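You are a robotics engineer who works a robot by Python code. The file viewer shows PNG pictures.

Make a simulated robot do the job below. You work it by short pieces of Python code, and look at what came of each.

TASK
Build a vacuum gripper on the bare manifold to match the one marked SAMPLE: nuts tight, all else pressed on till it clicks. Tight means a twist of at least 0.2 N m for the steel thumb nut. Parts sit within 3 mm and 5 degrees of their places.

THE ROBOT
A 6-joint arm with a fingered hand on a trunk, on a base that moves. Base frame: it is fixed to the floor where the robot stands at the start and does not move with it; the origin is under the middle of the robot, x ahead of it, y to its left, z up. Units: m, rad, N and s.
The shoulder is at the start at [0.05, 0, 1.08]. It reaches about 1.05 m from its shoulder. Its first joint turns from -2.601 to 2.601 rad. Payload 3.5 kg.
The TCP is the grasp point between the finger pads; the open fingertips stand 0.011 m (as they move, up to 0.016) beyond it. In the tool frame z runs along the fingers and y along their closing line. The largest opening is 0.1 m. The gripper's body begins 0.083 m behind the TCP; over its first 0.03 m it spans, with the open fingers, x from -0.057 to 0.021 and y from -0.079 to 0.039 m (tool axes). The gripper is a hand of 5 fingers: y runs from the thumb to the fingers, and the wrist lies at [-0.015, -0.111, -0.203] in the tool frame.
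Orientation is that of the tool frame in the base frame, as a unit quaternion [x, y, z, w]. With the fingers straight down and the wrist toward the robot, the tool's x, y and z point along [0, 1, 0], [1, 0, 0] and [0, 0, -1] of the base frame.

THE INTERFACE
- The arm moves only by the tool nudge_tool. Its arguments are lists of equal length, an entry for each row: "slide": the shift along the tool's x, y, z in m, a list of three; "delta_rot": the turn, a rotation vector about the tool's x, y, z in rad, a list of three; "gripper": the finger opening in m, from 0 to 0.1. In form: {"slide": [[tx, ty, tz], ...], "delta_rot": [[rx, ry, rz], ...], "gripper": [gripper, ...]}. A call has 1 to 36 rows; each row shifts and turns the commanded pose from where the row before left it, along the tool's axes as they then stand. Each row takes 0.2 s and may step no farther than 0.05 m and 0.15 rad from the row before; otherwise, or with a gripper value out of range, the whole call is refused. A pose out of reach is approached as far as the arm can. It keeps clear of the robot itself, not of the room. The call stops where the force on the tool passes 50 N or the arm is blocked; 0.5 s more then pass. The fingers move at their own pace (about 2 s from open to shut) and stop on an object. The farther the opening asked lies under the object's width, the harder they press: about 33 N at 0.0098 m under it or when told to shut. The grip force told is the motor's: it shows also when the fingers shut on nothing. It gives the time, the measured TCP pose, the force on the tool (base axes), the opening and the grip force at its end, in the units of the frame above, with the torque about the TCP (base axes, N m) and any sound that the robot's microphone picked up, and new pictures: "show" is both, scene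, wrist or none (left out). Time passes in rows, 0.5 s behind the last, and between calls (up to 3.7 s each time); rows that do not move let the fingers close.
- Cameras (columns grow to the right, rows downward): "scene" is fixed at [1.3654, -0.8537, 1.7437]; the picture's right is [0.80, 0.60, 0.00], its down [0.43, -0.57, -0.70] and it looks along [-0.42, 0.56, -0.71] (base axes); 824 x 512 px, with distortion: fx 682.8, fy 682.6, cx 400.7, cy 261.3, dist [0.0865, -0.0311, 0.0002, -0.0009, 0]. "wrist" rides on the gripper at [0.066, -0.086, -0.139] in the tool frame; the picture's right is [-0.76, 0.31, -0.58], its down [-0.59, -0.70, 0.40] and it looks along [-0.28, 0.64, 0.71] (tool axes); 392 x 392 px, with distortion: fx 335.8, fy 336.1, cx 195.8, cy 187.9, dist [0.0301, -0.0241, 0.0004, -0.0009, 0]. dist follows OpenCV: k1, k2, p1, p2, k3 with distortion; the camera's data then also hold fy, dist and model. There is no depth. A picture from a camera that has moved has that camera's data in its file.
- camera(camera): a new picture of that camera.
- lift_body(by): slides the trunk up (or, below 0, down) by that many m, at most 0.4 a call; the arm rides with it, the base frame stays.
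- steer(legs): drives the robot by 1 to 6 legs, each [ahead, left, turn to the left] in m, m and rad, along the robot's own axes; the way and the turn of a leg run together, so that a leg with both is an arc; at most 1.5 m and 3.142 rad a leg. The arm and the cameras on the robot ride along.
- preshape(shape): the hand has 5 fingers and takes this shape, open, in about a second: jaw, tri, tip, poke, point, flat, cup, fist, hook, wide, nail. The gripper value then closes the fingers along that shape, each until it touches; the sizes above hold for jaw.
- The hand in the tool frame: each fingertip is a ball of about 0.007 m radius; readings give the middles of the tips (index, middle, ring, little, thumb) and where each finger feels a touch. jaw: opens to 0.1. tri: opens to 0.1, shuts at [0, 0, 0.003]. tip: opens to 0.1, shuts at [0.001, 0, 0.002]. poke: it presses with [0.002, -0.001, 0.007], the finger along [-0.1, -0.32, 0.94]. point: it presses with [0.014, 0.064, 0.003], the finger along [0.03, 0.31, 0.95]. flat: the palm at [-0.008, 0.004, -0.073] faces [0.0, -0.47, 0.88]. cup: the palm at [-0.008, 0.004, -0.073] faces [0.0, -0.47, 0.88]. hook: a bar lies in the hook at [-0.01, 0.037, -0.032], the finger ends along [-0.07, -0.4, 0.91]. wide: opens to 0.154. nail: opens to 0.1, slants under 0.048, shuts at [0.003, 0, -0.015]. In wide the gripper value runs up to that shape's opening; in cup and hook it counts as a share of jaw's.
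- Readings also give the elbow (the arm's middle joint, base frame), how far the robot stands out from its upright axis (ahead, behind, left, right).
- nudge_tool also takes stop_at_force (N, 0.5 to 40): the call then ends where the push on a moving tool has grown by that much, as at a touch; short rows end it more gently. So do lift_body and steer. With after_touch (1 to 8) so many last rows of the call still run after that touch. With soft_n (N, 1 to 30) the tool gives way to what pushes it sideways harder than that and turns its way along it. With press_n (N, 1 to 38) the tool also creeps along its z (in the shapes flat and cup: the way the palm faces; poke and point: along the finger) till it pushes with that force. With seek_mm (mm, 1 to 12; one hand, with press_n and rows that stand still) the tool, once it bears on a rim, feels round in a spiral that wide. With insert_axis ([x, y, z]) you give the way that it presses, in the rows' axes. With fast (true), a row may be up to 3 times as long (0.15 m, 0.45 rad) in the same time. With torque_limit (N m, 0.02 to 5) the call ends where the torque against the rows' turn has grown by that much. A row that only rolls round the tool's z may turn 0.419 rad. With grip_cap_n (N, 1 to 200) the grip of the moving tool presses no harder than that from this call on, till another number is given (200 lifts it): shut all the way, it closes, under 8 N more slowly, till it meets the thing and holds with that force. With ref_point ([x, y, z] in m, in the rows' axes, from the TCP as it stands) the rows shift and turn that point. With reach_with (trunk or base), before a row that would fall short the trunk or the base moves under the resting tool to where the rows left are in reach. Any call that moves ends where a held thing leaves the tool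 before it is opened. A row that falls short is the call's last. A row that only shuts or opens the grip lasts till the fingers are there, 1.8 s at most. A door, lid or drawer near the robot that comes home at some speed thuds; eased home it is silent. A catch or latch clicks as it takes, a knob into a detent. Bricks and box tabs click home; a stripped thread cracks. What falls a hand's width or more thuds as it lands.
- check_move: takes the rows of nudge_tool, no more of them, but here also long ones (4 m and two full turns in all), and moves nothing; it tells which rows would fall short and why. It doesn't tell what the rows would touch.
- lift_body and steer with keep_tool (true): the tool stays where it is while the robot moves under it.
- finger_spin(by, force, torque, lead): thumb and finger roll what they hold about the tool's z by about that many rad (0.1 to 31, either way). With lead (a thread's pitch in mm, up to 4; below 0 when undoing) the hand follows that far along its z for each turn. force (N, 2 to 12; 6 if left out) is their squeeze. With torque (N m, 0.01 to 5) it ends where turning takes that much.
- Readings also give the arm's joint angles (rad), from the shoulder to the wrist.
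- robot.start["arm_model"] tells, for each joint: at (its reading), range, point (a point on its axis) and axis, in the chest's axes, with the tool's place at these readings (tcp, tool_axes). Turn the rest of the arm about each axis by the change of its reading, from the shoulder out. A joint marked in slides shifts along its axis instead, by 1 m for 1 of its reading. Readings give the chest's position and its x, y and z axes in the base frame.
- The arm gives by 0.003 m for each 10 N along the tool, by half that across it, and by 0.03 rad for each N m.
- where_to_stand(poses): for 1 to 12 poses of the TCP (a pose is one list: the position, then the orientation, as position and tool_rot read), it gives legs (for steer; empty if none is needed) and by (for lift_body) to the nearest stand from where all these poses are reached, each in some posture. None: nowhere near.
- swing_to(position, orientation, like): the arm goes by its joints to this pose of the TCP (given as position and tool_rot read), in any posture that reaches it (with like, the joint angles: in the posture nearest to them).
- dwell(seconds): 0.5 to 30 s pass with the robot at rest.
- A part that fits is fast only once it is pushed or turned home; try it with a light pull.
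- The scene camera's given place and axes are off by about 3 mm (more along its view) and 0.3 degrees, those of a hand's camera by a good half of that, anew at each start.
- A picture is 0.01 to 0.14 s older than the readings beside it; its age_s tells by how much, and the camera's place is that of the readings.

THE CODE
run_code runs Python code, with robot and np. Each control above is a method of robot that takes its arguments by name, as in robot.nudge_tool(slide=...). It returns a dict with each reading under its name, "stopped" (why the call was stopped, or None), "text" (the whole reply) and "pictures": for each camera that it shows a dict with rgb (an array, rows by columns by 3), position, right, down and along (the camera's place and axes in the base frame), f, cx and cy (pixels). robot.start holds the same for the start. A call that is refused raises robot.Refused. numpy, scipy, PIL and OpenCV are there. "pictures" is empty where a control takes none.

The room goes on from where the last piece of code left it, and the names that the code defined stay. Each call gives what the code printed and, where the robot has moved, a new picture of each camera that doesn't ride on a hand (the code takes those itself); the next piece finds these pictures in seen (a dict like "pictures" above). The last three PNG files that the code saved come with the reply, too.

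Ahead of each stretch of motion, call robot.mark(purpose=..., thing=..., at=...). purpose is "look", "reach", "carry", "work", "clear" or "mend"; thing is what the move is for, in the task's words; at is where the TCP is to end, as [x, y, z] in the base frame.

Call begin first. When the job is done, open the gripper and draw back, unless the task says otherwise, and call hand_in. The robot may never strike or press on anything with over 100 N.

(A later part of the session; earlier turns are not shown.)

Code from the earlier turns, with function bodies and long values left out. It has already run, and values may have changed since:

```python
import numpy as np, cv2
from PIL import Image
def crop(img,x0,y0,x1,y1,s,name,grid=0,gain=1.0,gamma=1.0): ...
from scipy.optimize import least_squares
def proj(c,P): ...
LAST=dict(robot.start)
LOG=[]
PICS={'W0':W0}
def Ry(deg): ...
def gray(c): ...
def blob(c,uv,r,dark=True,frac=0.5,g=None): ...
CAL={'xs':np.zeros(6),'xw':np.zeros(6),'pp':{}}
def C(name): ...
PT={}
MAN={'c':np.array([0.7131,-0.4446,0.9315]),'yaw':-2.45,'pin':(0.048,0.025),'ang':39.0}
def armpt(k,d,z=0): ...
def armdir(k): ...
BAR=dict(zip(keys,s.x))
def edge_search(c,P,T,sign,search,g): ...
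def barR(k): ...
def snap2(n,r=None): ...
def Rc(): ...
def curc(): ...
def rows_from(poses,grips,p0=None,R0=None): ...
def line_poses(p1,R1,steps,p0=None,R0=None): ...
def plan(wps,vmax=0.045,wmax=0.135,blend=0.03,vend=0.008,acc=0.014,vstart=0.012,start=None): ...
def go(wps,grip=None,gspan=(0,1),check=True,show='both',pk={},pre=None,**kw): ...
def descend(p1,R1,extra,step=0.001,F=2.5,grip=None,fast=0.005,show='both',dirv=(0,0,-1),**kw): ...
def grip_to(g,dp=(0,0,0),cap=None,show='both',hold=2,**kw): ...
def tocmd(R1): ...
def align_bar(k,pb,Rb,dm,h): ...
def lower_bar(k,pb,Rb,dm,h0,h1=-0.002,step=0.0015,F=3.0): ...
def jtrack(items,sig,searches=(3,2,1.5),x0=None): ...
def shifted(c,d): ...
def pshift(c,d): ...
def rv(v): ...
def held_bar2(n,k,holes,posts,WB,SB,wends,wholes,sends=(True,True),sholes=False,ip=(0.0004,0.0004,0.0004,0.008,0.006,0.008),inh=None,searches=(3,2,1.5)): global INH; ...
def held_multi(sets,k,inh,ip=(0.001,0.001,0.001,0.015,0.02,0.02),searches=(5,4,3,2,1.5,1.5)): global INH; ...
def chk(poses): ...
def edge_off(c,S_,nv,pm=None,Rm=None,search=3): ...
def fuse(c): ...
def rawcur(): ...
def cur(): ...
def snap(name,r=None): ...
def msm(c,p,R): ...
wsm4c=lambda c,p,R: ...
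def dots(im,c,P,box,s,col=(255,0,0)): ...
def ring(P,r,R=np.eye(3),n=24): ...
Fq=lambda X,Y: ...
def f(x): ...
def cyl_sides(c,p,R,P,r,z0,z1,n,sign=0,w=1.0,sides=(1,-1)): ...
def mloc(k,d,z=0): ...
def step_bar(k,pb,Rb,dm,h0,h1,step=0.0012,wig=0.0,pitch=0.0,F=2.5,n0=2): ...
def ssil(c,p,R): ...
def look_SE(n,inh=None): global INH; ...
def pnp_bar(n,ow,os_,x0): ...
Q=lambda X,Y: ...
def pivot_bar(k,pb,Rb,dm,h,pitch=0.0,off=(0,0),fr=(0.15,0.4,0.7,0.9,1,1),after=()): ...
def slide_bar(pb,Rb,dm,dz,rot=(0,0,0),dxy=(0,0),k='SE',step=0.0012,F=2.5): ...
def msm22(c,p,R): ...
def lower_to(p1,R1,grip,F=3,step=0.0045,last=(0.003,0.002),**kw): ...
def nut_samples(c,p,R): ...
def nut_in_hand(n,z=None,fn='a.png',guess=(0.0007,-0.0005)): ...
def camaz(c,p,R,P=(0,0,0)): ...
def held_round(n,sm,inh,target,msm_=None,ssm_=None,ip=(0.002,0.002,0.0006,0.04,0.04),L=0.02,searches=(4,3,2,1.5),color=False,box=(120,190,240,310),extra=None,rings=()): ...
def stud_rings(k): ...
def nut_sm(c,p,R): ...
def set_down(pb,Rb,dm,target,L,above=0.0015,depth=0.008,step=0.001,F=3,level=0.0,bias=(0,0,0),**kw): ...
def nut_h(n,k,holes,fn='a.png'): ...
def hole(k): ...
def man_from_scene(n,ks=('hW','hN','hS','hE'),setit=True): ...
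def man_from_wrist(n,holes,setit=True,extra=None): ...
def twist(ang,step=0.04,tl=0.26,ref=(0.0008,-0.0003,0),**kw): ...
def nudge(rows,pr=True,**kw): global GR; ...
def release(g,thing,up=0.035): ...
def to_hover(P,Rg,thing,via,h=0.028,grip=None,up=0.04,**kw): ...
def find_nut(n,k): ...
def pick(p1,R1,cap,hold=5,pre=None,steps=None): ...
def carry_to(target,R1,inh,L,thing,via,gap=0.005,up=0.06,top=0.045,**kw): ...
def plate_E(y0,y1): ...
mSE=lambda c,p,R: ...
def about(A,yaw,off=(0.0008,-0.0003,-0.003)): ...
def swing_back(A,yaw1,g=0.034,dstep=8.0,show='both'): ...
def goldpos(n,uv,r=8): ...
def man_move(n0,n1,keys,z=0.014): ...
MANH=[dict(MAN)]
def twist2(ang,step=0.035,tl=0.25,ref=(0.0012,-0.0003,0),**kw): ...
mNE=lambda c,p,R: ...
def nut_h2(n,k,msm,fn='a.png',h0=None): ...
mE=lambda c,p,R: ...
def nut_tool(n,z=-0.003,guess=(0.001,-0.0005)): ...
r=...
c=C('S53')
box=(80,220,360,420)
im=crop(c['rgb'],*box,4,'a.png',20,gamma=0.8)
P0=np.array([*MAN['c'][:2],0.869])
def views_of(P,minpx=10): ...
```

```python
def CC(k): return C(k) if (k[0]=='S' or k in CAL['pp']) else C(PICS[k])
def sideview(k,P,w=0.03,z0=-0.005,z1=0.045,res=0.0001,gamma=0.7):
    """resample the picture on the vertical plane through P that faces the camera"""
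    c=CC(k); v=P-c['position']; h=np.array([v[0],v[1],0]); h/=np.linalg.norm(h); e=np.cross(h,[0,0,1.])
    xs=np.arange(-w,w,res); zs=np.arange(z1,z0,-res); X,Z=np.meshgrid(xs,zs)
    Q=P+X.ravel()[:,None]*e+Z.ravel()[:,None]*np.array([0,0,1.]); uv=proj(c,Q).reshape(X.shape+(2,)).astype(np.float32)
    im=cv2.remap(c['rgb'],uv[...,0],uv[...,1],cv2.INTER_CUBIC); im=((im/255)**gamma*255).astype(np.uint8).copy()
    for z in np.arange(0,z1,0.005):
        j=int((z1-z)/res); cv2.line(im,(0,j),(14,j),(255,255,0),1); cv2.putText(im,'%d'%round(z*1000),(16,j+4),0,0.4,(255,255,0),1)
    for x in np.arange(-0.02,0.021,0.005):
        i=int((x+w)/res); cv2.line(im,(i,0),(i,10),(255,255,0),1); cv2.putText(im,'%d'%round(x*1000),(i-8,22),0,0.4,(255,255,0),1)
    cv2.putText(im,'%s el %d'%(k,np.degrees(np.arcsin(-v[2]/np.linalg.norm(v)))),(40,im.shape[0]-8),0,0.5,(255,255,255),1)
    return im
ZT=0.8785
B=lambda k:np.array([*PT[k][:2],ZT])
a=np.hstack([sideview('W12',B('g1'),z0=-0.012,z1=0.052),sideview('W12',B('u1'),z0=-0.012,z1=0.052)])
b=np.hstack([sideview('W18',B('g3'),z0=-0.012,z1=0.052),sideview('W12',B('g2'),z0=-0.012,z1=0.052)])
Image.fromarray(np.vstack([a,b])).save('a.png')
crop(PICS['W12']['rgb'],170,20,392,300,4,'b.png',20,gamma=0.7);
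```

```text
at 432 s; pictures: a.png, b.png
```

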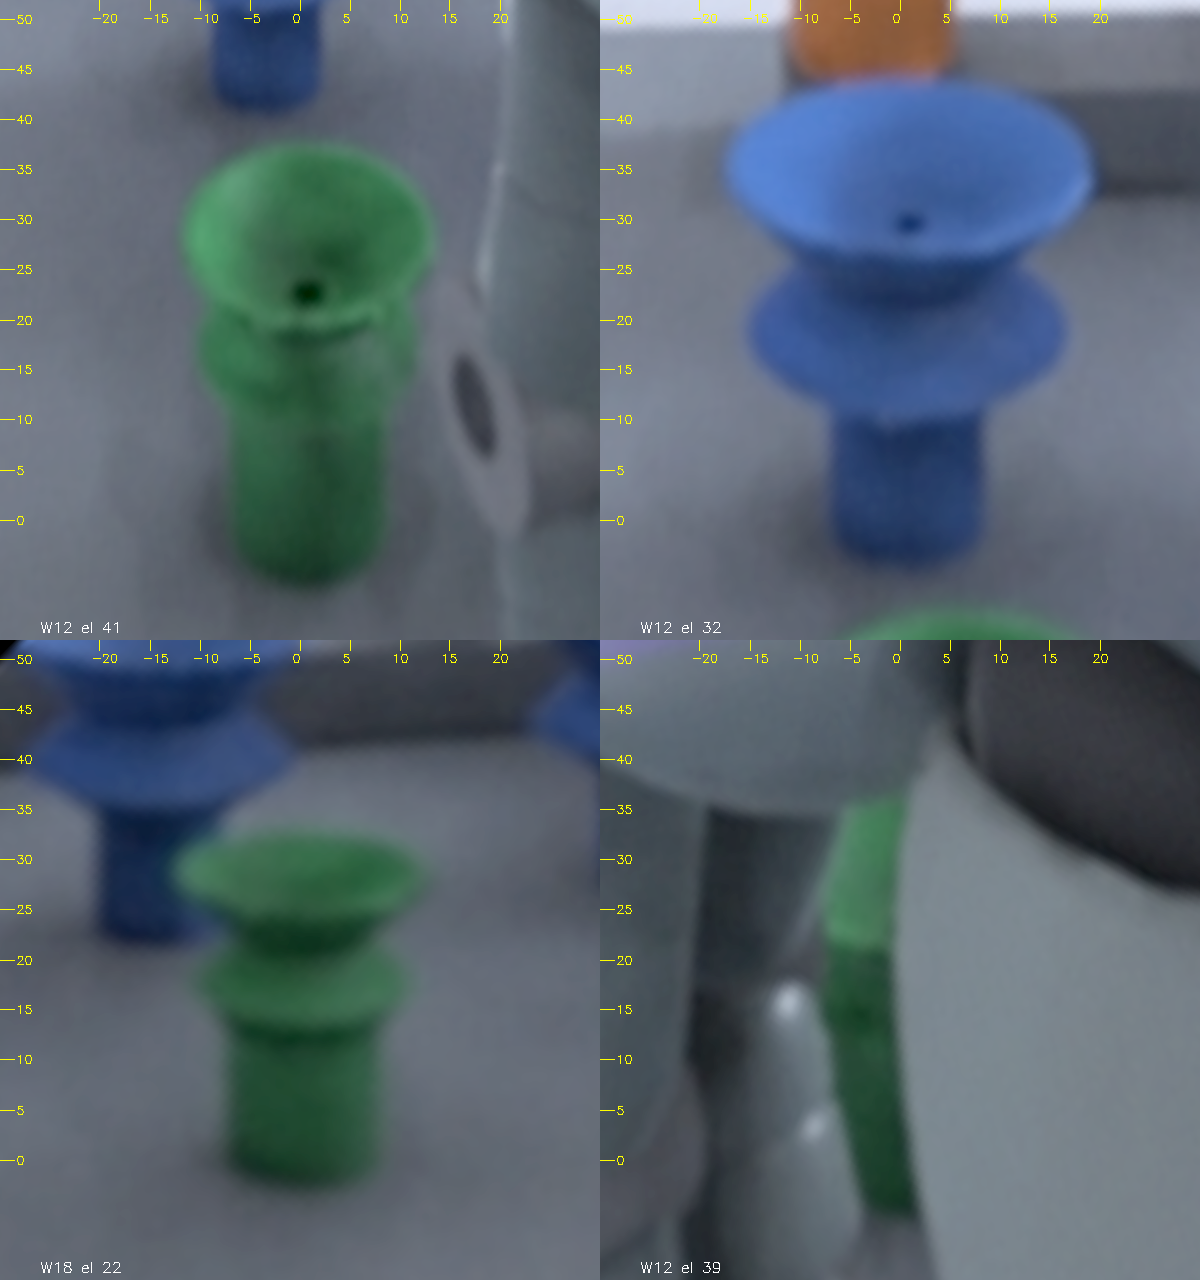

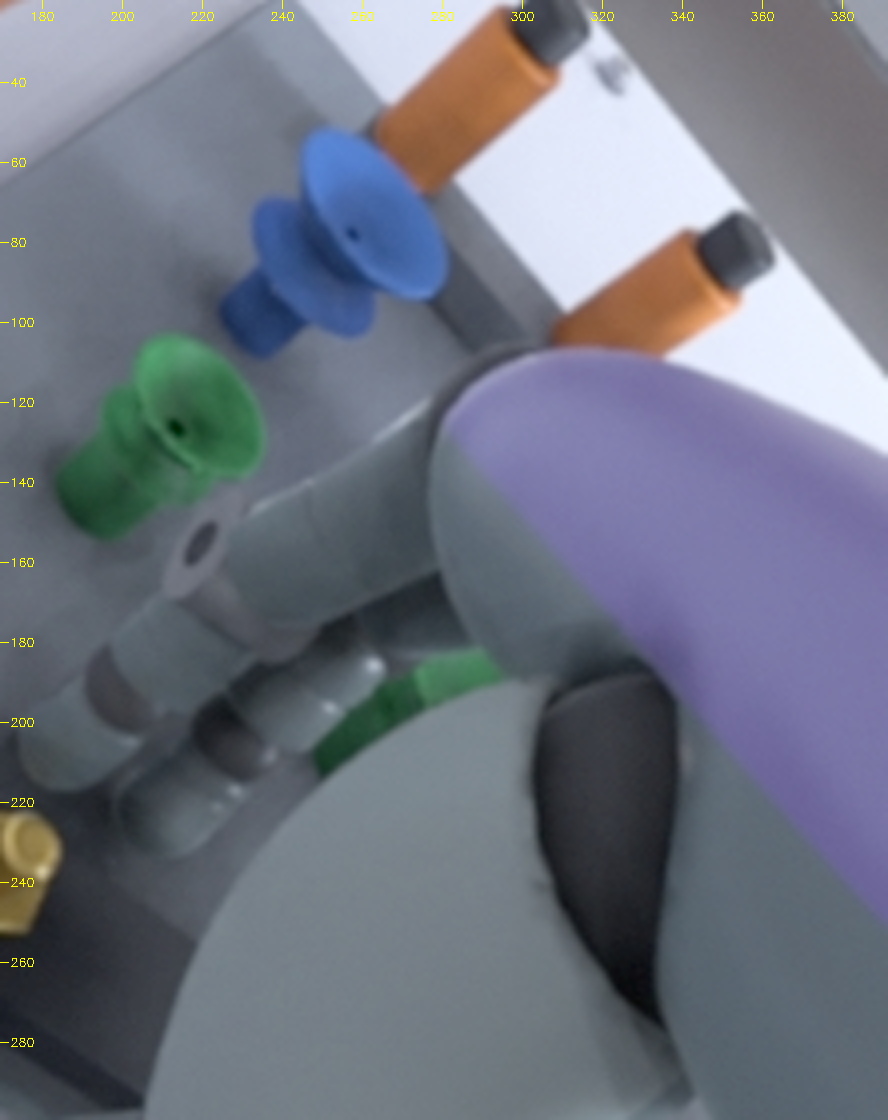

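```python
CUP={'g':dict(L=0.0287,rim=0.0123,zb=0.0175,rb=0.0108,zh=0.0222,rh=0.0015,neck=0.0077,grip=0.0225,open=0.036,name='green suction cup'),
     'u':dict(L=0.0353,rim=0.0183,zb=0.0195,rb=0.0158,zh=0.0287,rh=0.0013,neck=0.0077,grip=0.027,open=0.05,name='blue suction cup')}
Rg=tocmd(Ry(-12)); P=np.array([*PT['g1'][:2],ZT+0.026])
r=to_hover(P,Rg,'green suction cup',[((0.87,-0.2,1.03),tocmd(Ry(-70))),((1.10,0.015,0.995),Rg)],h=0.03,grip=0.036,up=0.05)
snap2('61',r); crop(PICS['W61']['rgb'],0,0,392,392,3,'b.png',20,gamma=0.7);
```

```text
t 437.8 p [1.1484 0.0465 0.9334] yaw -12.02 zaxis [-0.0019 -0.0041 -1.    ] F [-0.4, 0.5, 0.2] M [0.0, -0.03, 0.0] open 0.032 g 0.0 stopped None
    fingertips: [[-0.0008, 0.0252, 0.004], [-0.0088, -0.0116, -0.0332], [-0.023, -0.0173, -0.0412], [-0.0329, -0.0164, -0.0494], [0.0001, -0.0266, 0.0034]]
    joint angles: [-0.035, 1.478, 0.0, 0.279, -0.197, -0.855, 0.323]
    joints allow a turn about the tool's z of: [0.873, -1.047]
at 438 s; pictures: scene, b.png
```

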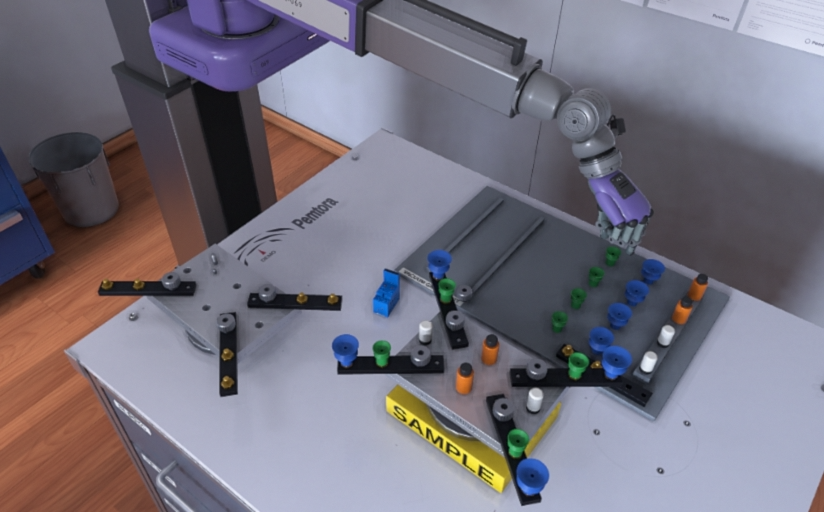

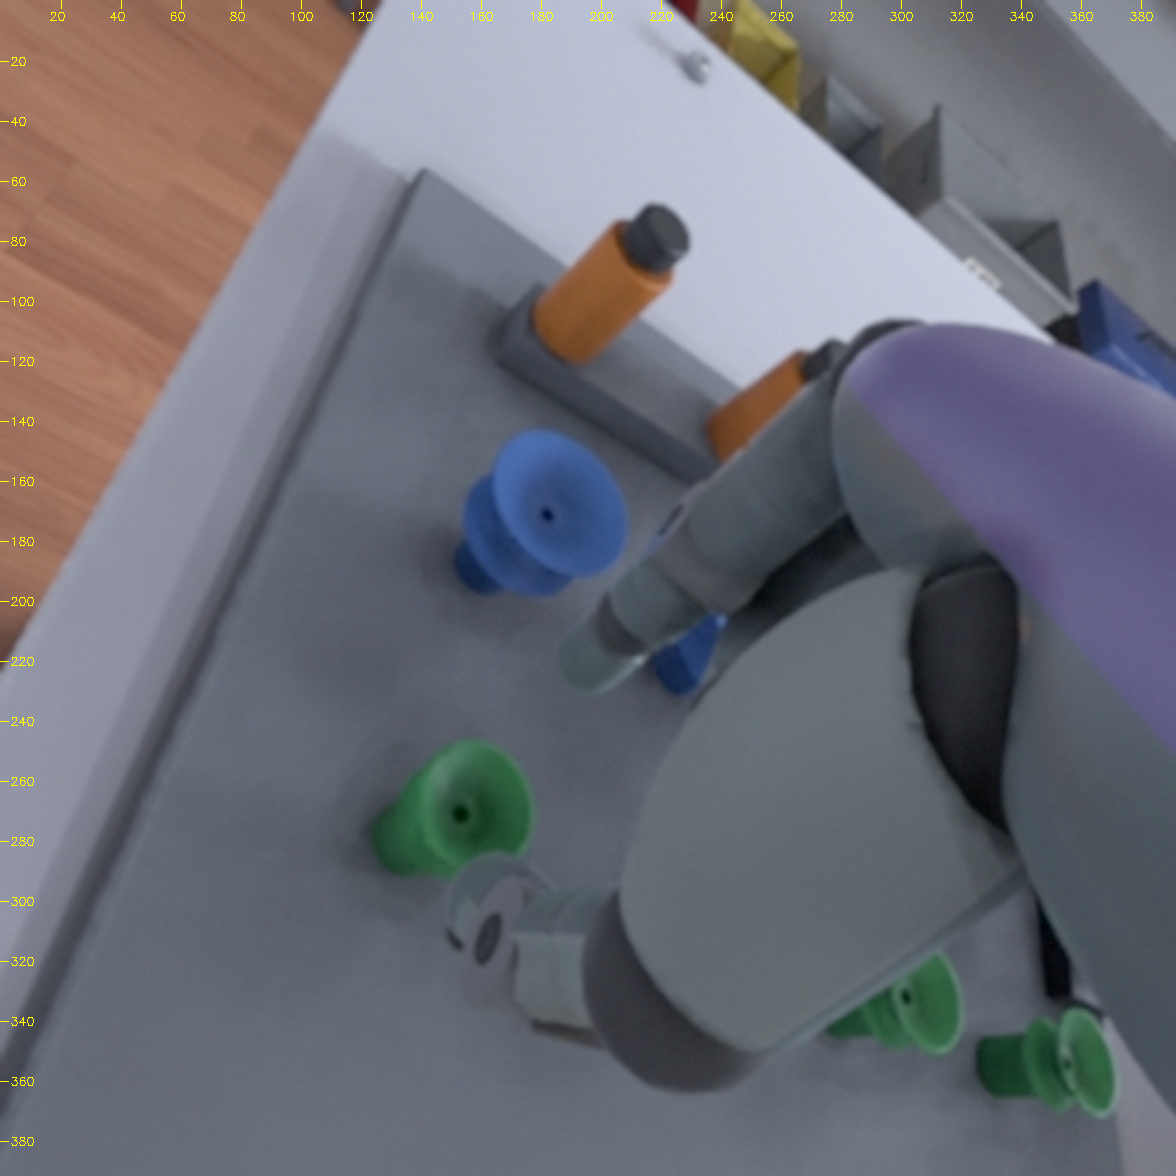

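```python
def cup_prof(m):
    zw=m['zh']-0.0005; rw=m['rb']*0.6
    return [(0,m['neck']),(0.0135,m['neck']),(m['zb']-0.0004,m['rb']),(m['zb']+0.0004,m['rb']),(zw,rw),(m['L']-0.0006,m['rim']),(m['L'],m['rim'])]
def chan(c,kind):
    im=c['rgb'].astype(np.float32)
    if kind=='g': return im[...,1]-(im[...,0]+im[...,2])/2
    if kind=='u': return im[...,2]-(im[...,0]+im[...,1])/2
    if kind=='o': return im[...,0]-(im[...,1]*0.4+im[...,2]*0.6)
    return gray(c).astype(np.float32)
def rev_sil(c,p,R,prof,gap=1.6):
    """silhouette samples of a body of revolution: list of (segment, fraction, angle, outward normal in the picture)"""
    th=np.radians(np.arange(0,360,3.)); cs=np.stack([np.cos(th),np.sin(th),0*th],1); rings=[]
    for i in range(len(prof)-1):
        n=max(1,int(np.hypot(*(np.array(prof[i+1])-prof[i]))/0.001))
        for a in np.arange(n+(i==len(prof)-2))/n:
            z,r=np.array(prof[i])*(1-a)+np.array(prof[i+1])*a; rings.append((i,a,proj(c,(cs*r+[0,0,z])@R.T+p)))
    U=np.vstack([x[2] for x in rings]); lo=U.min(0)-3; S=10; sz=((U.max(0)+3-lo)*S).astype(int); mask=np.zeros((sz[1],sz[0]),np.uint8)
    for (i,a,u),(i2,a2,u2) in zip(rings[:-1],rings[1:]): cv2.fillConvexPoly(mask,cv2.convexHull(np.round((np.vstack([u,u2])-lo)*S).astype(np.int32)),1)
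    dt=cv2.distanceTransform(mask,cv2.DIST_L2,3)/S; cand=[]
    for i,a,u in rings:
        q=np.round((u-lo)*S).astype(int); d=dt[q[:,1],q[:,0]]; cen=u.mean(0)
        for j in np.where(d<0.22)[0]:
            if 0<a<1 and not (d[j]<=d[j-1] and d[j]<=d[(j+1)%len(d)]): continue
            t=u[(j+1)%len(u)]-u[j-1]; nn=np.array([t[1],-t[0]])/np.linalg.norm(t); nn*=np.sign(nn@(u[j]-cen)); cand.append((d[j]-(0.1 if a in(0,1) else 0),i,a,th[j],nn,u[j]))
    cand.sort(key=lambda x:x[0]); out=[]
    for x in cand:
        if all(np.linalg.norm(x[5]-y[5])>gap for y in out): out.append(x)
    return [x[1:] for x in out]
def rev_pts(prof,sil):
    P=[];T=[]
    for i,a,t,nn,u in sil:
        z,r=np.array(prof[i])*(1-a)+np.array(prof[i+1])*a; P.append([r*np.cos(t),r*np.sin(t),z]); T.append([-np.sin(t),np.cos(t),0])
    return np.array(P),np.array(T)
def samp(g,uv): uv=np.array(uv,np.float32).reshape(-1,1,2); return cv2.remap(g,uv[...,0],uv[...,1],cv2.INTER_LINEAR)[:,0]
def rev_edges(c,g,p,R,prof,search,thr):
    sil=rev_sil(c,p,R,prof); P,T=rev_pts(prof,sil); u=proj(c,P@R.T+p); N=np.array([s[3] for s in sil])
    t=np.arange(-search,search+.01,0.1); from scipy.ndimage import gaussian_filter1d
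    f=lambda o:cv2.remap(g,(u[:,0:1]+N[:,0:1]*(t+o)).astype(np.float32),(u[:,1:2]+N[:,1:2]*(t+o)).astype(np.float32),cv2.INTER_CUBIC)
    gr=gaussian_filter1d(f(-0.7)-f(0.7),4,axis=1,mode='nearest'); j=gr.argmax(1); uv=u+N*t[j][:,None]
    ins=samp(g,uv-N*2); out=samp(g,uv+N*2.5); H,W=g.shape
    ok=(j>0)&(j<len(t)-1)&(ins>thr)&(out<ins*0.55)&(uv[:,0]>2)&(uv[:,1]>2)&(uv[:,0]<W-3)&(uv[:,1]<H-3)
    return [s for s,o in zip(sil,ok) if o],uv[ok],N[ok]
THR={'g':18,'u':30,'o':30}
def cal_cups(kind,views,keys):
    m=CUP[kind]; x=np.concatenate([[m[k] for k in keys]]+[np.array([*P[:2],ZT]) for _,P in views]); x0=x.copy(); nk=len(keys)
    mk=lambda x:{**m,**dict(zip(keys,x[:nk]))}; cams=[CC(k) for k,_ in views]; gs=[chan(c,kind) for c in cams]
    for se in (4,3,2,1.5):
        M=[]
        for i,(c,g) in enumerate(zip(cams,gs)):
            p=x[nk+3*i:nk+3*i+3]; e=rev_edges(c,g,p,np.eye(3),cup_prof(mk(x)),se,THR[kind]); M.append(e+(np.array(blob(c,proj(c,p+[0,0,mk(x)['zh']])[0],4)),))
        def f(x):
            out=[]; mm=mk(x); pr=cup_prof(mm)
            for i,(c,(sil,uv,N,hb)) in enumerate(zip(cams,M)):
                p=x[nk+3*i:nk+3*i+3]; out+=[((proj(c,rev_pts(pr,sil)[0]+p)-uv)*N).sum(1)/0.4,(proj(c,p+[0,0,mm['zh']])[0]-hb)/0.3,[(p[2]-ZT)/0.0004]]
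            return np.concatenate(out+[(x[:nk]-x0[:nk])/0.001])
        s=least_squares(f,x,loss='cauchy',f_scale=max(1,se*0.7),x_scale=1e-3); x=s.x
    print({k:round(v*1000,2) for k,v in zip(keys,x)},'med',np.median(np.abs(s.fun))*0.4,[len(e[0]) for e in M]); print(np.round(x[nk:].reshape(-1,3),4)); return mk(x),x[nk:].reshape(-1,3),M
mg,Pg,Mg=cal_cups('g',[('W61',PT['g1']),('W12',PT['g1']),('W11',PT['g1']),('W53',PT['g4']),('W54',PT['g4']),('W5',PT['g4']),('W5',PT['g3'])],['L','rim','zb','rb','zh','neck'])
mu,Pu,Mu=cal_cups('u',[('W61',PT['u1']),('W12',PT['u1']),('W11',PT['u1'])],['L','rim','zb','rb','zh','neck'])
c=CC('W61'); box=(110,130,230,300); im=crop(c['rgb'],*box,7,'a.png',10,gamma=0.7)
for m,P,M in ((mg,Pg[0],Mg[0]),(mu,Pu[0],Mu[0])): dots(im,c,rev_pts(cup_prof(m),M[0])[0]+P,box,7); dots(im,c,P+[0,0,m['zh']],box,7,(255,255,0))
Image.fromarray(im).save('a.png')
```

```text
{'L': np.float64(28.85), 'rim': np.float64(12.5), 'zb': np.float64(17.63), 'rb': np.float64(11.06), 'zh': np.float64(22.27), 'neck': np.float64(7.81)} med 0.11090886277416286 [63, 74, 66, 61, 74, 87, 99]
[[ 1.1466  0.0481  0.8778]
 [ 1.147   0.0473  0.8787]
 [ 1.1465  0.0482  0.8784]
 [ 1.1422 -0.1409  0.8787]
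 [ 1.1429 -0.1407  0.8794]
 [ 1.1437 -0.1418  0.8784]
 [ 1.1448 -0.0784  0.8785]]
{'L': np.float64(35.99), 'rim': np.float64(18.02), 'zb': np.float64(19.49), 'rb': np.float64(15.84), 'zh': np.float64(29.28), 'neck': np.float64(7.78)} med 0.12964165975780625 [75, 91, 83]
[[1.2161 0.0471 0.8784]
 [1.2171 0.046  0.8787]
 [1.2163 0.047  0.8785]]
at 438 s; pictures: a.png
```

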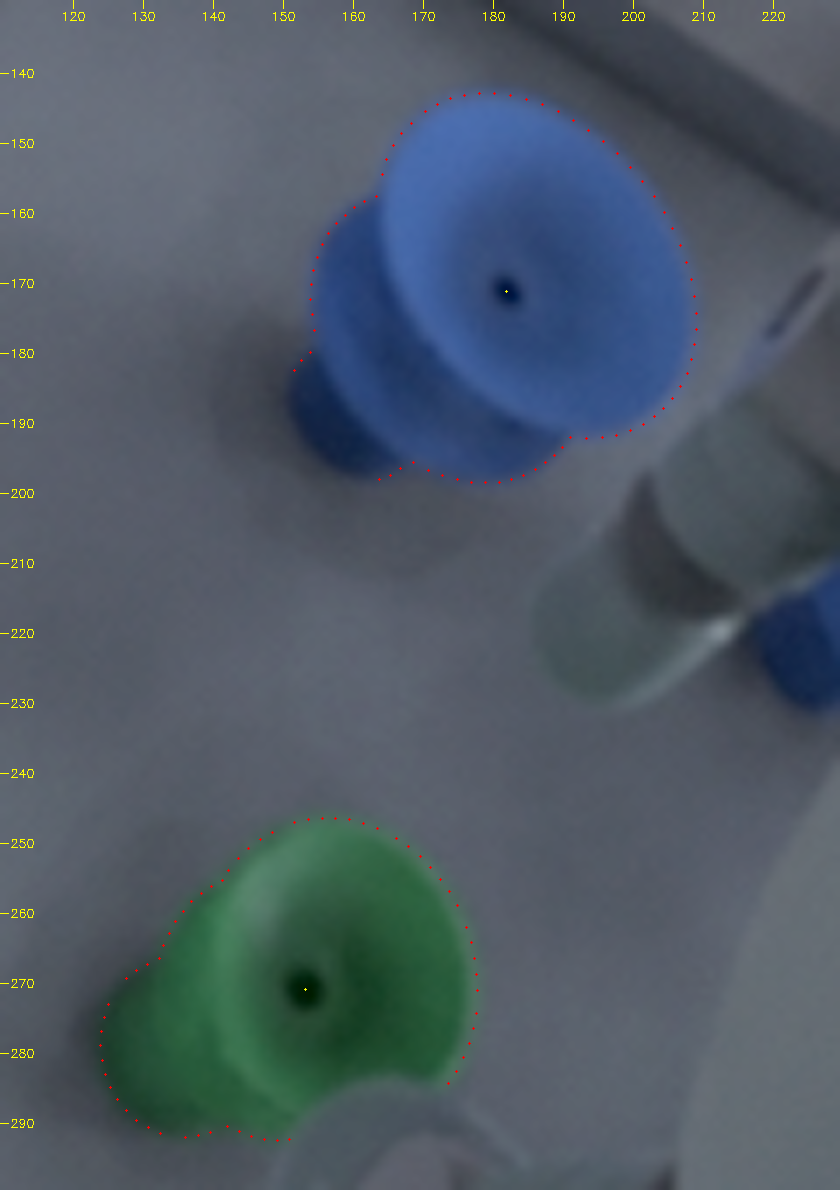

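```python
CUP['g'].update(mg); CUP['u'].update(mu); THR['u']=18; THR['g']=14
def cup_fit(n,kind,p,R,prior=(0.003,0.003,0.001,0.08,0.08),searches=(5,3,2,1.5),fn='a.png',box=None,cam=None,useh=True):
    """p = centre of the cup's lower end, R its axes; the tilt prior acts about the waist"""
    m=CUP[kind]; c=cam or CC('W'+n); g=chan(c,kind); prof=cup_prof(m); x=np.zeros(5); pr=np.array(prior); W=np.array([0,0,m['grip']]); p=np.array(p,float)
    def ps(x): R1=rv([x[3],x[4],0])@R; return p+R@W+x[:3]-R1@W,R1
    for se in searches:
        q,Q=ps(x); sil,uv,N=rev_edges(c,g,q,Q,prof,se,THR[kind]); P=rev_pts(prof,sil)[0]
        hb=np.array(blob(c,blob(c,proj(c,q+Q@[0,0,m['zh']])[0],7 if se>4 else 5),4))
        def f(x):
            q,Q=ps(x); return np.concatenate([((proj(c,P@Q.T+q)-uv)*N).sum(1)/0.5,(proj(c,q+Q@[0,0,m['zh']])[0]-hb)/0.25*useh,x/pr])
        s=least_squares(f,x,loss='cauchy',f_scale=max(1,se*0.8),x_scale=pr); x=s.x
    q,Q=ps(x); sd=np.sqrt(np.diag(np.linalg.pinv(s.jac.T@s.jac)))
    print('cup low end',np.round(q,4),'axis',np.round(Q[:,2],3),'n',len(P),'med %.2f'%(np.median(np.abs(s.fun))*0.5),'sd',np.round(sd*1000,1))
    if fn:
        u=proj(c,q+Q@W)[0].astype(int); box=box or (max(0,u[0]-70),max(0,u[1]-55),min(392,u[0]+55),min(392,u[1]+60)); s_=int(1000//(box[2]-box[0]))
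        im=crop(c['rgb'],*box,s_,fn,10,gamma=0.7); dots(im,c,P@Q.T+q,box,s_); dots(im,c,q+Q@[0,0,m['zh']],box,s_,(255,255,0)); Image.fromarray(im).save(fn)
    return q,Q
def in_tool(n,q,Q,kind):
    p,R=PICS['W'+n]['tcp'],PICS['W'+n]['Rt']; a=R.T@(q-p); B=R.T@Q
    print('waist in tool',np.round((a+B@[0,0,CUP[kind]['grip']])*1000,1),'axis in tool',np.round(B[:,2],3)); return a,B
q,Q=cup_fit('61','g',[*PT['g1'][:2],ZT],np.eye(3),prior=(0.003,0.003,0.0004,0.001,0.001),fn=None)
R=Rc()
r=pick(q+[0,0,0.0228]-R@[0.0008,-0.0005,0.003],R,15,hold=4)
snap2('62',r); q2,Q2=cup_fit('62','g',q,np.eye(3)); CH=in_tool('62',q2,Q2,'g')
```

```text
cup low end [1.1465 0.0482 0.8781] axis [0. 0. 1.] n 66 med 0.19 sd [0.2 0.2 0.5 1.  1. ]
t 441.2 p [1.146  0.0457 0.9045] yaw -12.02 zaxis [-0.0019 -0.0041 -1.    ] F [-0.4, 0.1, -0.5] M [-0.02, 0.03, 0.0] open 0.0202 g 15.2 stopped None
    mean force: [0.15, 0.03, -0.1]
    fingertips: [[0.0028, 0.014, 0.0023], [-0.008, -0.0161, -0.0462], [-0.0232, -0.0205, -0.0514], [-0.0321, -0.0185, -0.0608], [-0.0006, -0.0175, 0.0018]]
    touch: [[0.0017, 0.0099, 0.0024], -, -, -, [0.0, -0.0133, 0.0019]]
    joint angles: [-0.033, 1.438, 0.0, 0.281, -0.204, -0.815, 0.333]
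    joints allow a turn about the tool's z of: [0.873, -1.047]
cup low end [1.1457 0.0491 0.8798] axis [-0.015  0.021  1.   ] n 61 med 0.15 sd [0.3 0.3 0.4 7.1 7.3]
waist in tool [ 2.5 -1.2  1.8] axis in tool [ 0.013 -0.018 -1.   ]
at 441 s; pictures: scene, a.png
```

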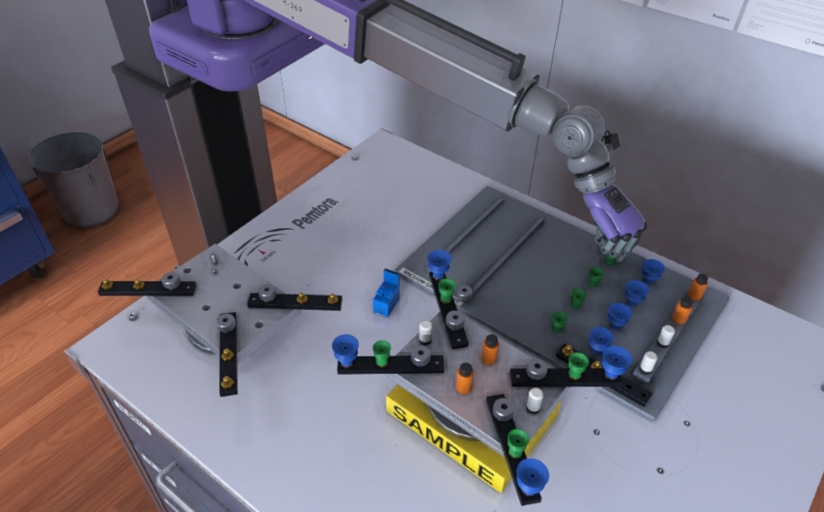

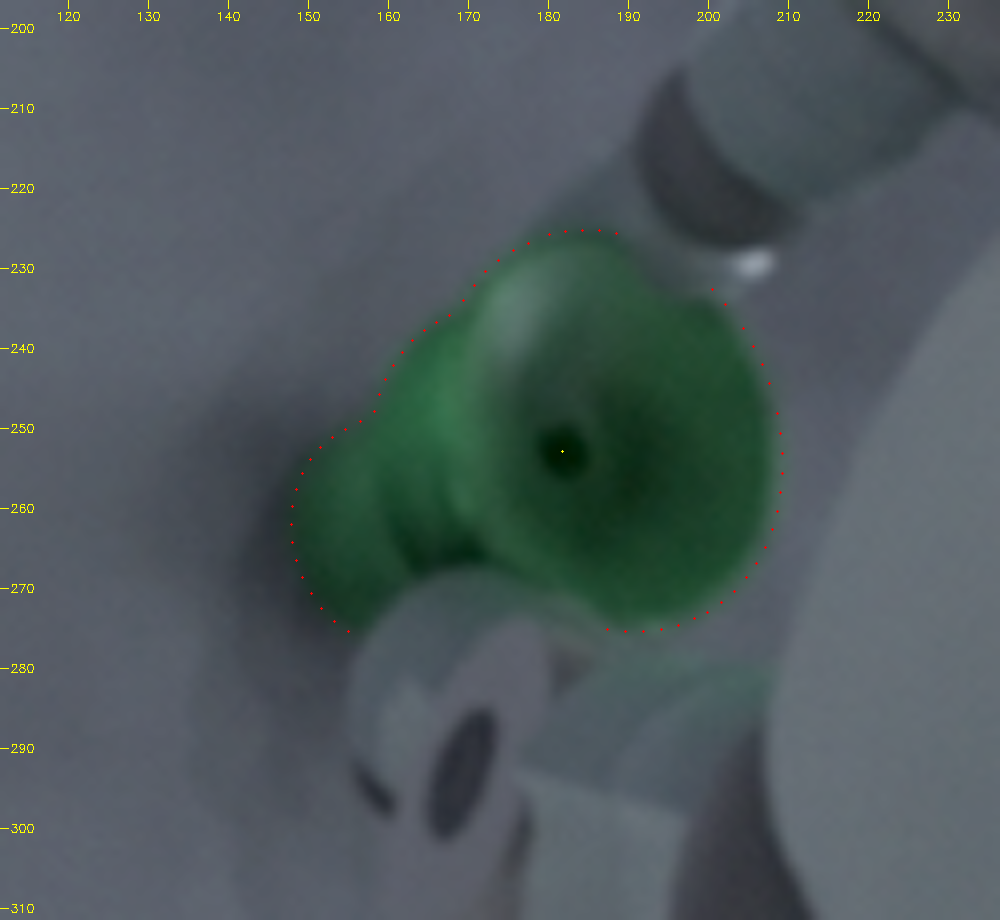

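```python
print(BAR)
a=np.hstack([sideview('W55',armpt('NE',0.075,0.01),w=0.018,z0=-0.015,z1=0.025,res=0.00006),sideview('W58',armpt('SE',0.123,0.01),w=0.018,z0=-0.015,z1=0.025,res=0.00006)])
b=np.hstack([sideview('W12',np.array([1.07,0.0299,0.8885]),w=0.018,z0=-0.015,z1=0.025,res=0.00006),sideview('W53',np.array([1.1808,-0.1806,0.8885]),w=0.018,z0=-0.015,z1=0.025,res=0.00006)])
Image.fromarray(np.vstack([a,b])).save('a.png')
```

```text
{'a': 0.0321, 'b': 0.1122, 'w': 0.0238, 't': 0.01, 'dp': 0.023, 'hb': np.float64(0.013128138685146644), 'xg': np.float64(0.05203905053479093), 'xb': np.float64(0.10084639086237206)}
at 441 s; pictures: a.png
```

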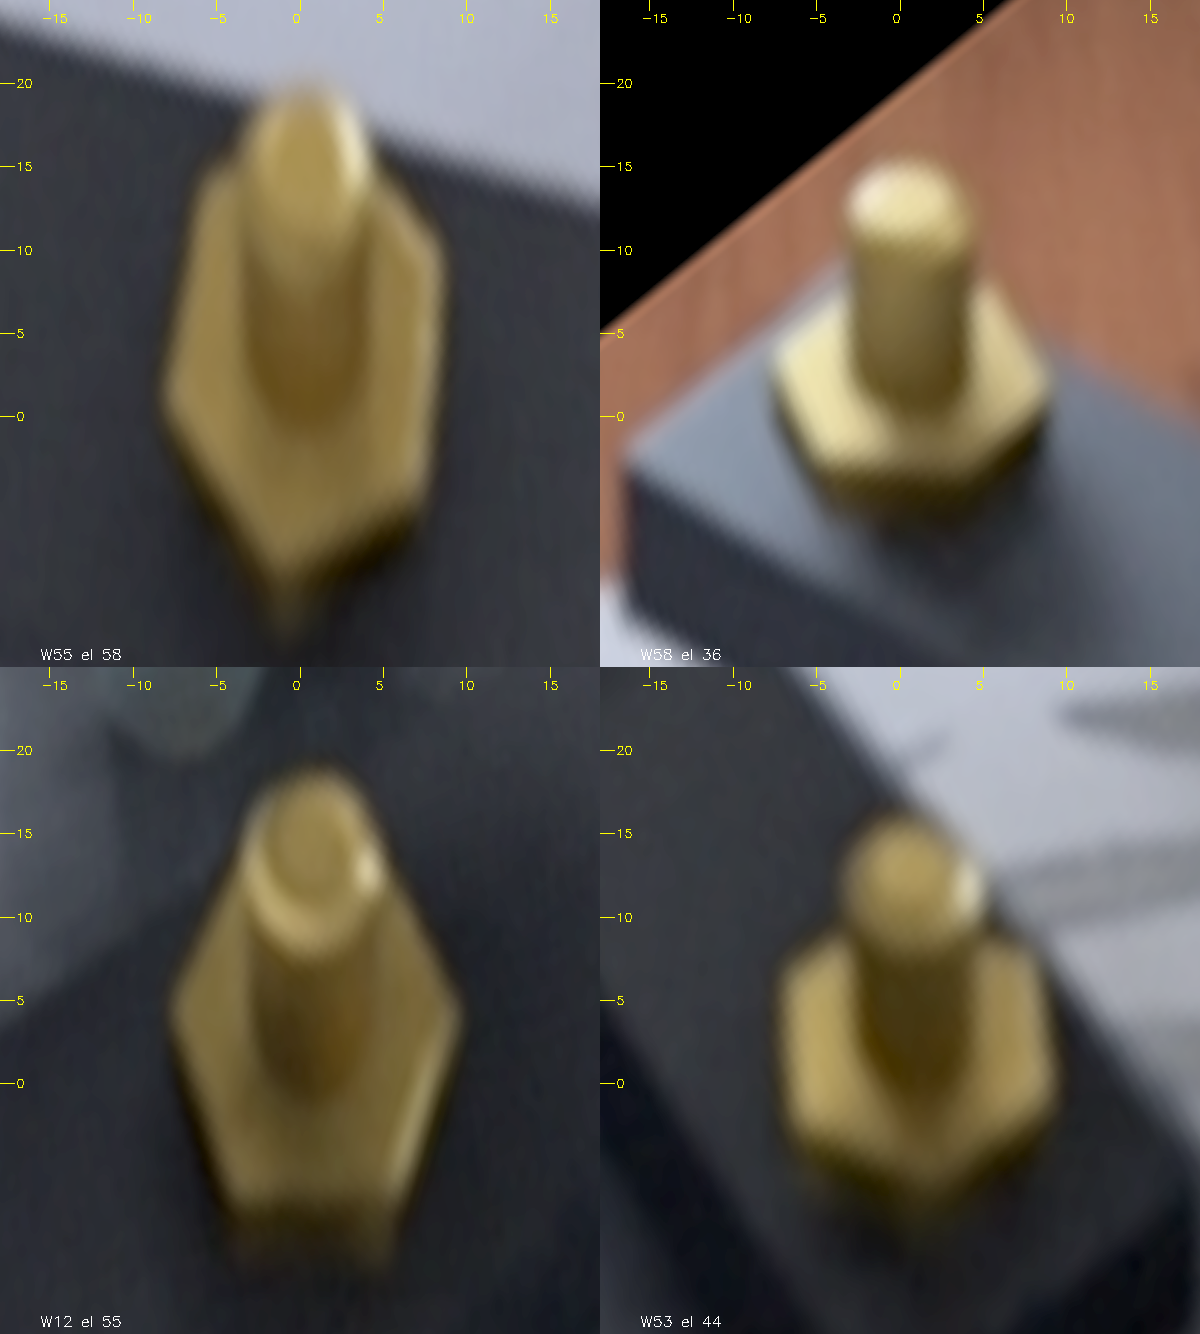

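```python
BD={'g':0.0228+BAR['xg'],'u':0.0228+BAR['xb']}; BT=0.023; BS=0.013
def cup_carry(k,kind,CH,yaw,via,gap=0.016,up=0.06,**kw):
    a,B=CH; R1=Ry(yaw); ax=R1@B[:,2]; w=np.cross(ax,[0,0,1.]); w=w/np.linalg.norm(w)*np.arcsin(np.linalg.norm(w)); R1=rv(w)@R1
    tg=armpt(k,BD[kind],BT); R1c=tocmd(R1); via=[(v[0],tocmd(v[1]) if v[1] is not None else R1c) for v in via]
    return carry_to(tg,R1c,(a,B),0.0,CUP[kind]['name'],via,gap=gap,up=up,top=0.03,**kw)
r=cup_carry('SW','g',CH,-60,[((1.09,0.0,0.99),Ry(-15)),((0.86,-0.22,1.03),Ry(-35)),((0.70,-0.45,1.025),None)],up=0.055)
snap2('63',r); p,R=PICS['W63']['tcp'],PICS['W63']['Rt']
q,Q=cup_fit('63','g',p+R@CH[0],R@CH[1],prior=(0.002,0.002,0.0006,0.05,0.05)); CH=in_tool('63',q,Q,'g')
crop(PICS['W63']['rgb'],0,0,392,392,3,'b.png',20,gamma=0.7);
```

```text
t 447.1 p [ 0.591  -0.513   0.9914] yaw -59.86 zaxis [ 0.0015  0.0252 -0.9997] F [-0.5, -0.7, -0.4] M [-0.02, 0.0, 0.01] open 0.0202 g 15.1 stopped None
    fingertips: [[0.0021, 0.014, 0.0027], [-0.008, -0.0154, -0.0482], [-0.0228, -0.019, -0.0541], [-0.0317, -0.0174, -0.062], [0.0026, -0.0172, 0.002]]
    touch: [[0.0034, 0.0098, 0.0032], -, -, -, [0.003, -0.0115, 0.0019]]
    joint angles: [1.087, 1.548, 0.0, 0.038, 0.047, -0.925, -0.054]
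    joints allow a turn about the tool's z of: [2.094, -2.094]
cup low end [ 0.5938 -0.5111  0.9648] axis [-0.033 -0.046  0.998] n 59 med 0.24 sd [ 0.1  0.4  0.5 11.8  6. ]
waist in tool [2.6 0.8 4.4] axis in tool [-0.036  0.003 -0.999]
at 447 s; pictures: scene, a.png, b.png
```

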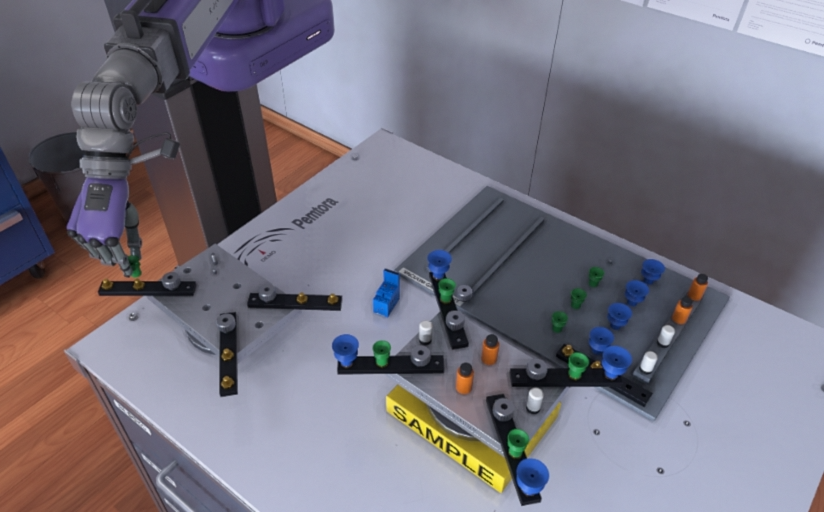

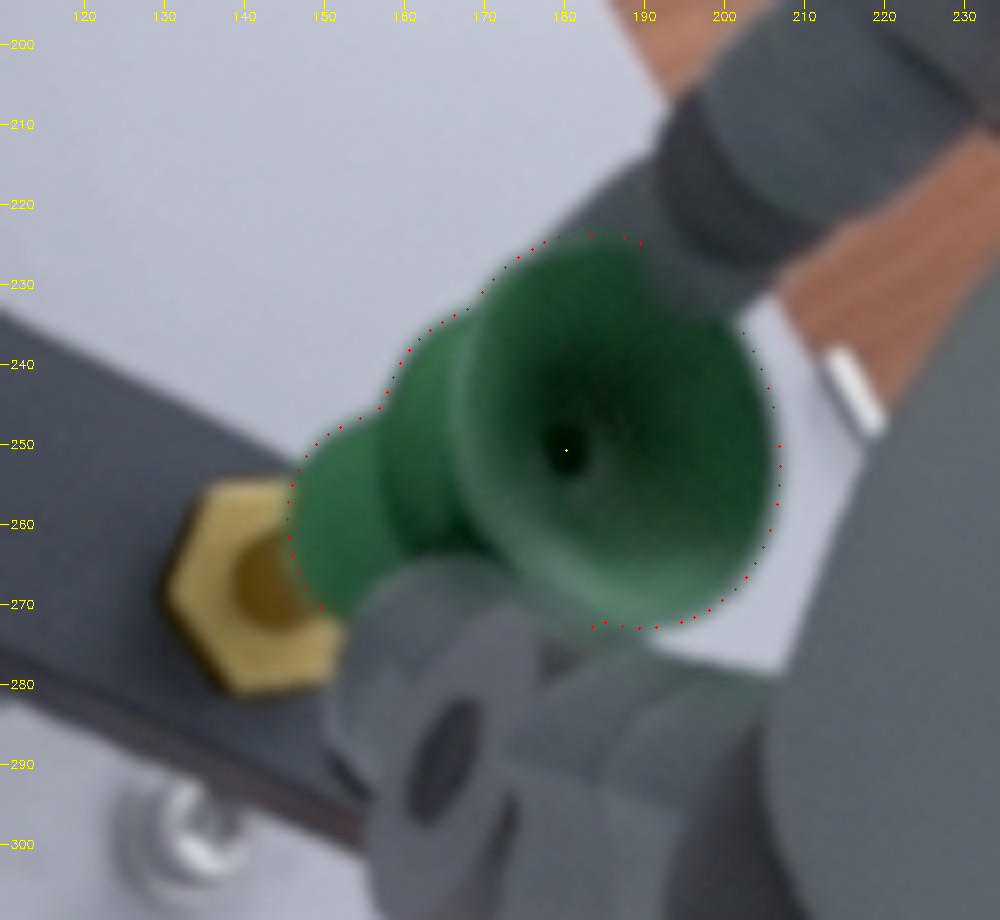

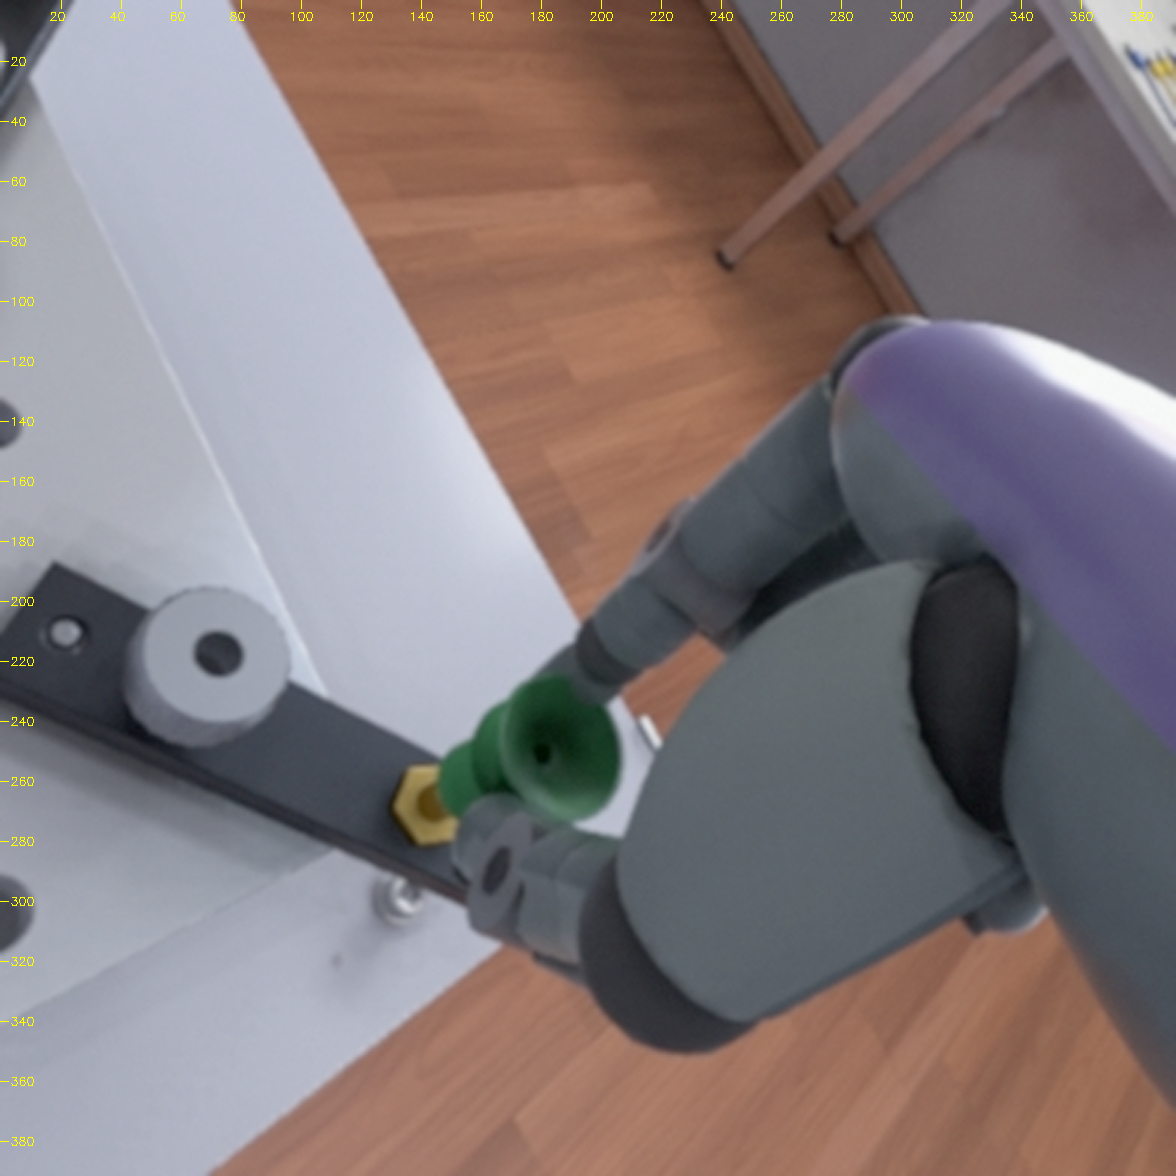

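```python
print(LAST['text']); print(LOG[-2]['text']); print(PICS['W63']['tcp'], armpt('SW',BD['g'],BT), BD)
```

```text
clock: 447.1
position: [0.591, -0.513, 0.9914]
tool_rot: [0.966, 0.26, 0.004, -0.012]
ft_force: [-0.5, -0.7, -0.4]
moment: [-0.02, 0.0, 0.01]
opening: 0.0202
grasp_force: 15.1
shape: tip
fingertips: [[0.0021, 0.014, 0.0027], [-0.008, -0.0154, -0.0482], [-0.0228, -0.019, -0.0541], [-0.0317, -0.0174, -0.062], [0.0026, -0.0172, 0.002]]
touch: [[0.0034, 0.0098, 0.0032], -, -, -, [0.003, -0.0115, 0.0019]]
joint angles: [1.087, 1.548, 0.0, 0.038, 0.047, -0.925, -0.054]
elbow: [0.4746, -0.3384, 1.2002]
joints allow a turn about the tool's z of: [2.094, -2.094]
trunk travel left (down, up): [-0.704, 0.006]
robot x, y, heading: [0.2308, 0.0273, -0.003]
stands out: [0.4, 0.342, 0.31, 0.597]
chest position: [0.2303, 0.029, 1.2078]
chest axes: [[1.0, -0.0002, 0.0], [0.0002, 1.0, 0.0005], [0.0, -0.0005, 1.0]]
clock: 441.2
position: [1.146, 0.0457, 0.9045]
tool_rot: [0.777, 0.629, -0.002, 0.001]
ft_force: [-0.4, 0.1, -0.5]
mean force: [0.15, 0.03, -0.1]
moment: [-0.02, 0.03, 0.0]
opening: 0.0202
grasp_force: 15.2
shape: tip
fingertips: [[0.0028, 0.014, 0.0023], [-0.008, -0.0161, -0.0462], [-0.0232, -0.0205, -0.0514], [-0.0321, -0.0185, -0.0608], [-0.0006, -0.0175, 0.0018]]
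touch: [[0.0017, 0.0099, 0.0024], -, -, -, [0.0, -0.0133, 0.0019]]
joint angles: [-0.033, 1.438, 0.0, 0.281, -0.204, -0.815, 0.333]
elbow: [0.9331, 0.0538, 1.1199]
joints allow a turn about the tool's z of: [0.873, -1.047]
trunk travel left (down, up): [-0.704, 0.006]
robot x, y, heading: [0.2308, 0.0273, -0.003]
stands out: [0.958, 0.342, 0.31, 0.31]
chest position: [0.2306, 0.0296, 1.2085]
chest axes: [[1.0, -0.0001, -0.0012], [0.0001, 1.0, -0.0007], [0.0012, 0.0007, 1.0]]
[ 0.5904 -0.5129  0.9917] [ 0.5931 -0.5119  0.9551] {'g': np.float64(0.07483905053479092), 'u': np.float64(0.12364639086237206)}
at 447 s; pictures: none, as the robot has not moved
```

```python
HEX={'r':0.0087,'ph':0.0}
def hex_fit(c,P,ang,fitall=False,searches=(5,3,2,1.5),draw=None):
    """P: centre of the hexagon's top face (z is kept); returns P"""
    g=gray(c).astype(np.float32); im=c['rgb'].astype(np.float32); gold=(im[...,0]+im[...,1])/2-im[...,2]; gold=np.minimum(gold,3*(im[...,0]-im[...,1])+40)*(im[...,1]>0.72*im[...,0])
    x=np.array([0,0,HEX['r'],HEX['ph']]); P=np.array(P,float); fr=(np.arange(6)+1)/7
    def pts(x):
        a=np.radians(ang+x[3]+60*np.arange(7)); V=np.stack([np.cos(a),np.sin(a),0*a],1)*x[2]+P+[x[0],x[1],0]
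        return np.vstack([V[i]+np.outer(fr,V[i+1]-V[i]) for i in range(6)]),np.vstack([np.tile(V[i+1]-V[i],(6,1))/x[2] for i in range(6)])
    for se in searches:
        Q,T=pts(x); uv,un,w=edge_search(c,Q,T,-np.ones(len(Q)),se,g)
        cen=proj(c,P+[x[0],x[1],0])[0]; top=proj(c,P+[x[0],x[1],0.01])[0]; d=top-cen; t=np.clip((uv-cen)@d/(d@d),0,1); dist=np.linalg.norm(uv-cen-t[:,None]*d,axis=1)
        sc=c['f']/np.linalg.norm(P-c['position']); w=w*(dist>0.0038*sc+1.5)*(samp(gold,uv-un*1.8)>22)*(samp(g,uv+un*2)<samp(g,uv-un*1.8)*0.8)
        pr=np.array([0.003,0.003,0.001 if fitall else 0.00008,20 if fitall else 1.5]); x0=np.array([0,0,HEX['r'],HEX['ph']])
        s=least_squares(lambda x:np.concatenate([w*((proj(c,pts(x)[0])-uv)*un).sum(1)/0.4,(x-x0)/pr]),x,loss='cauchy',f_scale=max(1,se*0.8),x_scale=[1e-3,1e-3,1e-3,5]); x=s.x
    sd=np.sqrt(np.diag(np.linalg.pinv(s.jac.T@s.jac)))
    print('hex off',np.round(x[:2]*1000,2),'r %.2f ph %.1f n %d'%(x[2]*1000,x[3],(w>0).sum()),'sd',np.round(sd[:2]*1000,2))
    if draw is not None: dots(draw[0],c,pts(x)[0][w>0],draw[1],draw[2],(0,255,255))
    return P+[x[0],x[1],0],x
for ph in (0,30):
    HEX['ph']=ph
    for n,k,kind in (('55','NE','g'),('55','NE','u'),('58','NE','g'),('45','SE','g')):
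        M_=dict(MAN)
        if n=='45': MAN.update(MANH[0])
        hex_fit(CC('W'+n),armpt(k,BD[kind],BS),armdir(k),fitall=True); MAN.update(M_)
```

```text
hex off [ 0.91 -1.27] r 9.46 ph 19.8 n 24 sd [0.11 0.1 ]
hex off [ 0.75 -1.74] r 8.99 ph -27.8 n 22 sd [0.1  0.08]
hex off [ 0.72 -0.41] r 9.15 ph 1.5 n 18 sd [0.11 0.1 ]
hex off [-1.34  0.04] r 8.94 ph -29.1 n 23 sd [0.09 0.1 ]
hex off [ 0.87 -1.28] r 8.94 ph 29.7 n 29 sd [0.07 0.07]
hex off [ 0.77 -1.78] r 8.85 ph 29.5 n 29 sd [0.08 0.07]
hex off [ 0.41 -0.07] r 8.82 ph 29.9 n 34 sd [0.06 0.05]
hex off [-1.34  0.04] r 8.90 ph 29.8 n 28 sd [0.07 0.08]
at 447 s; pictures: none, as the robot has not moved
```

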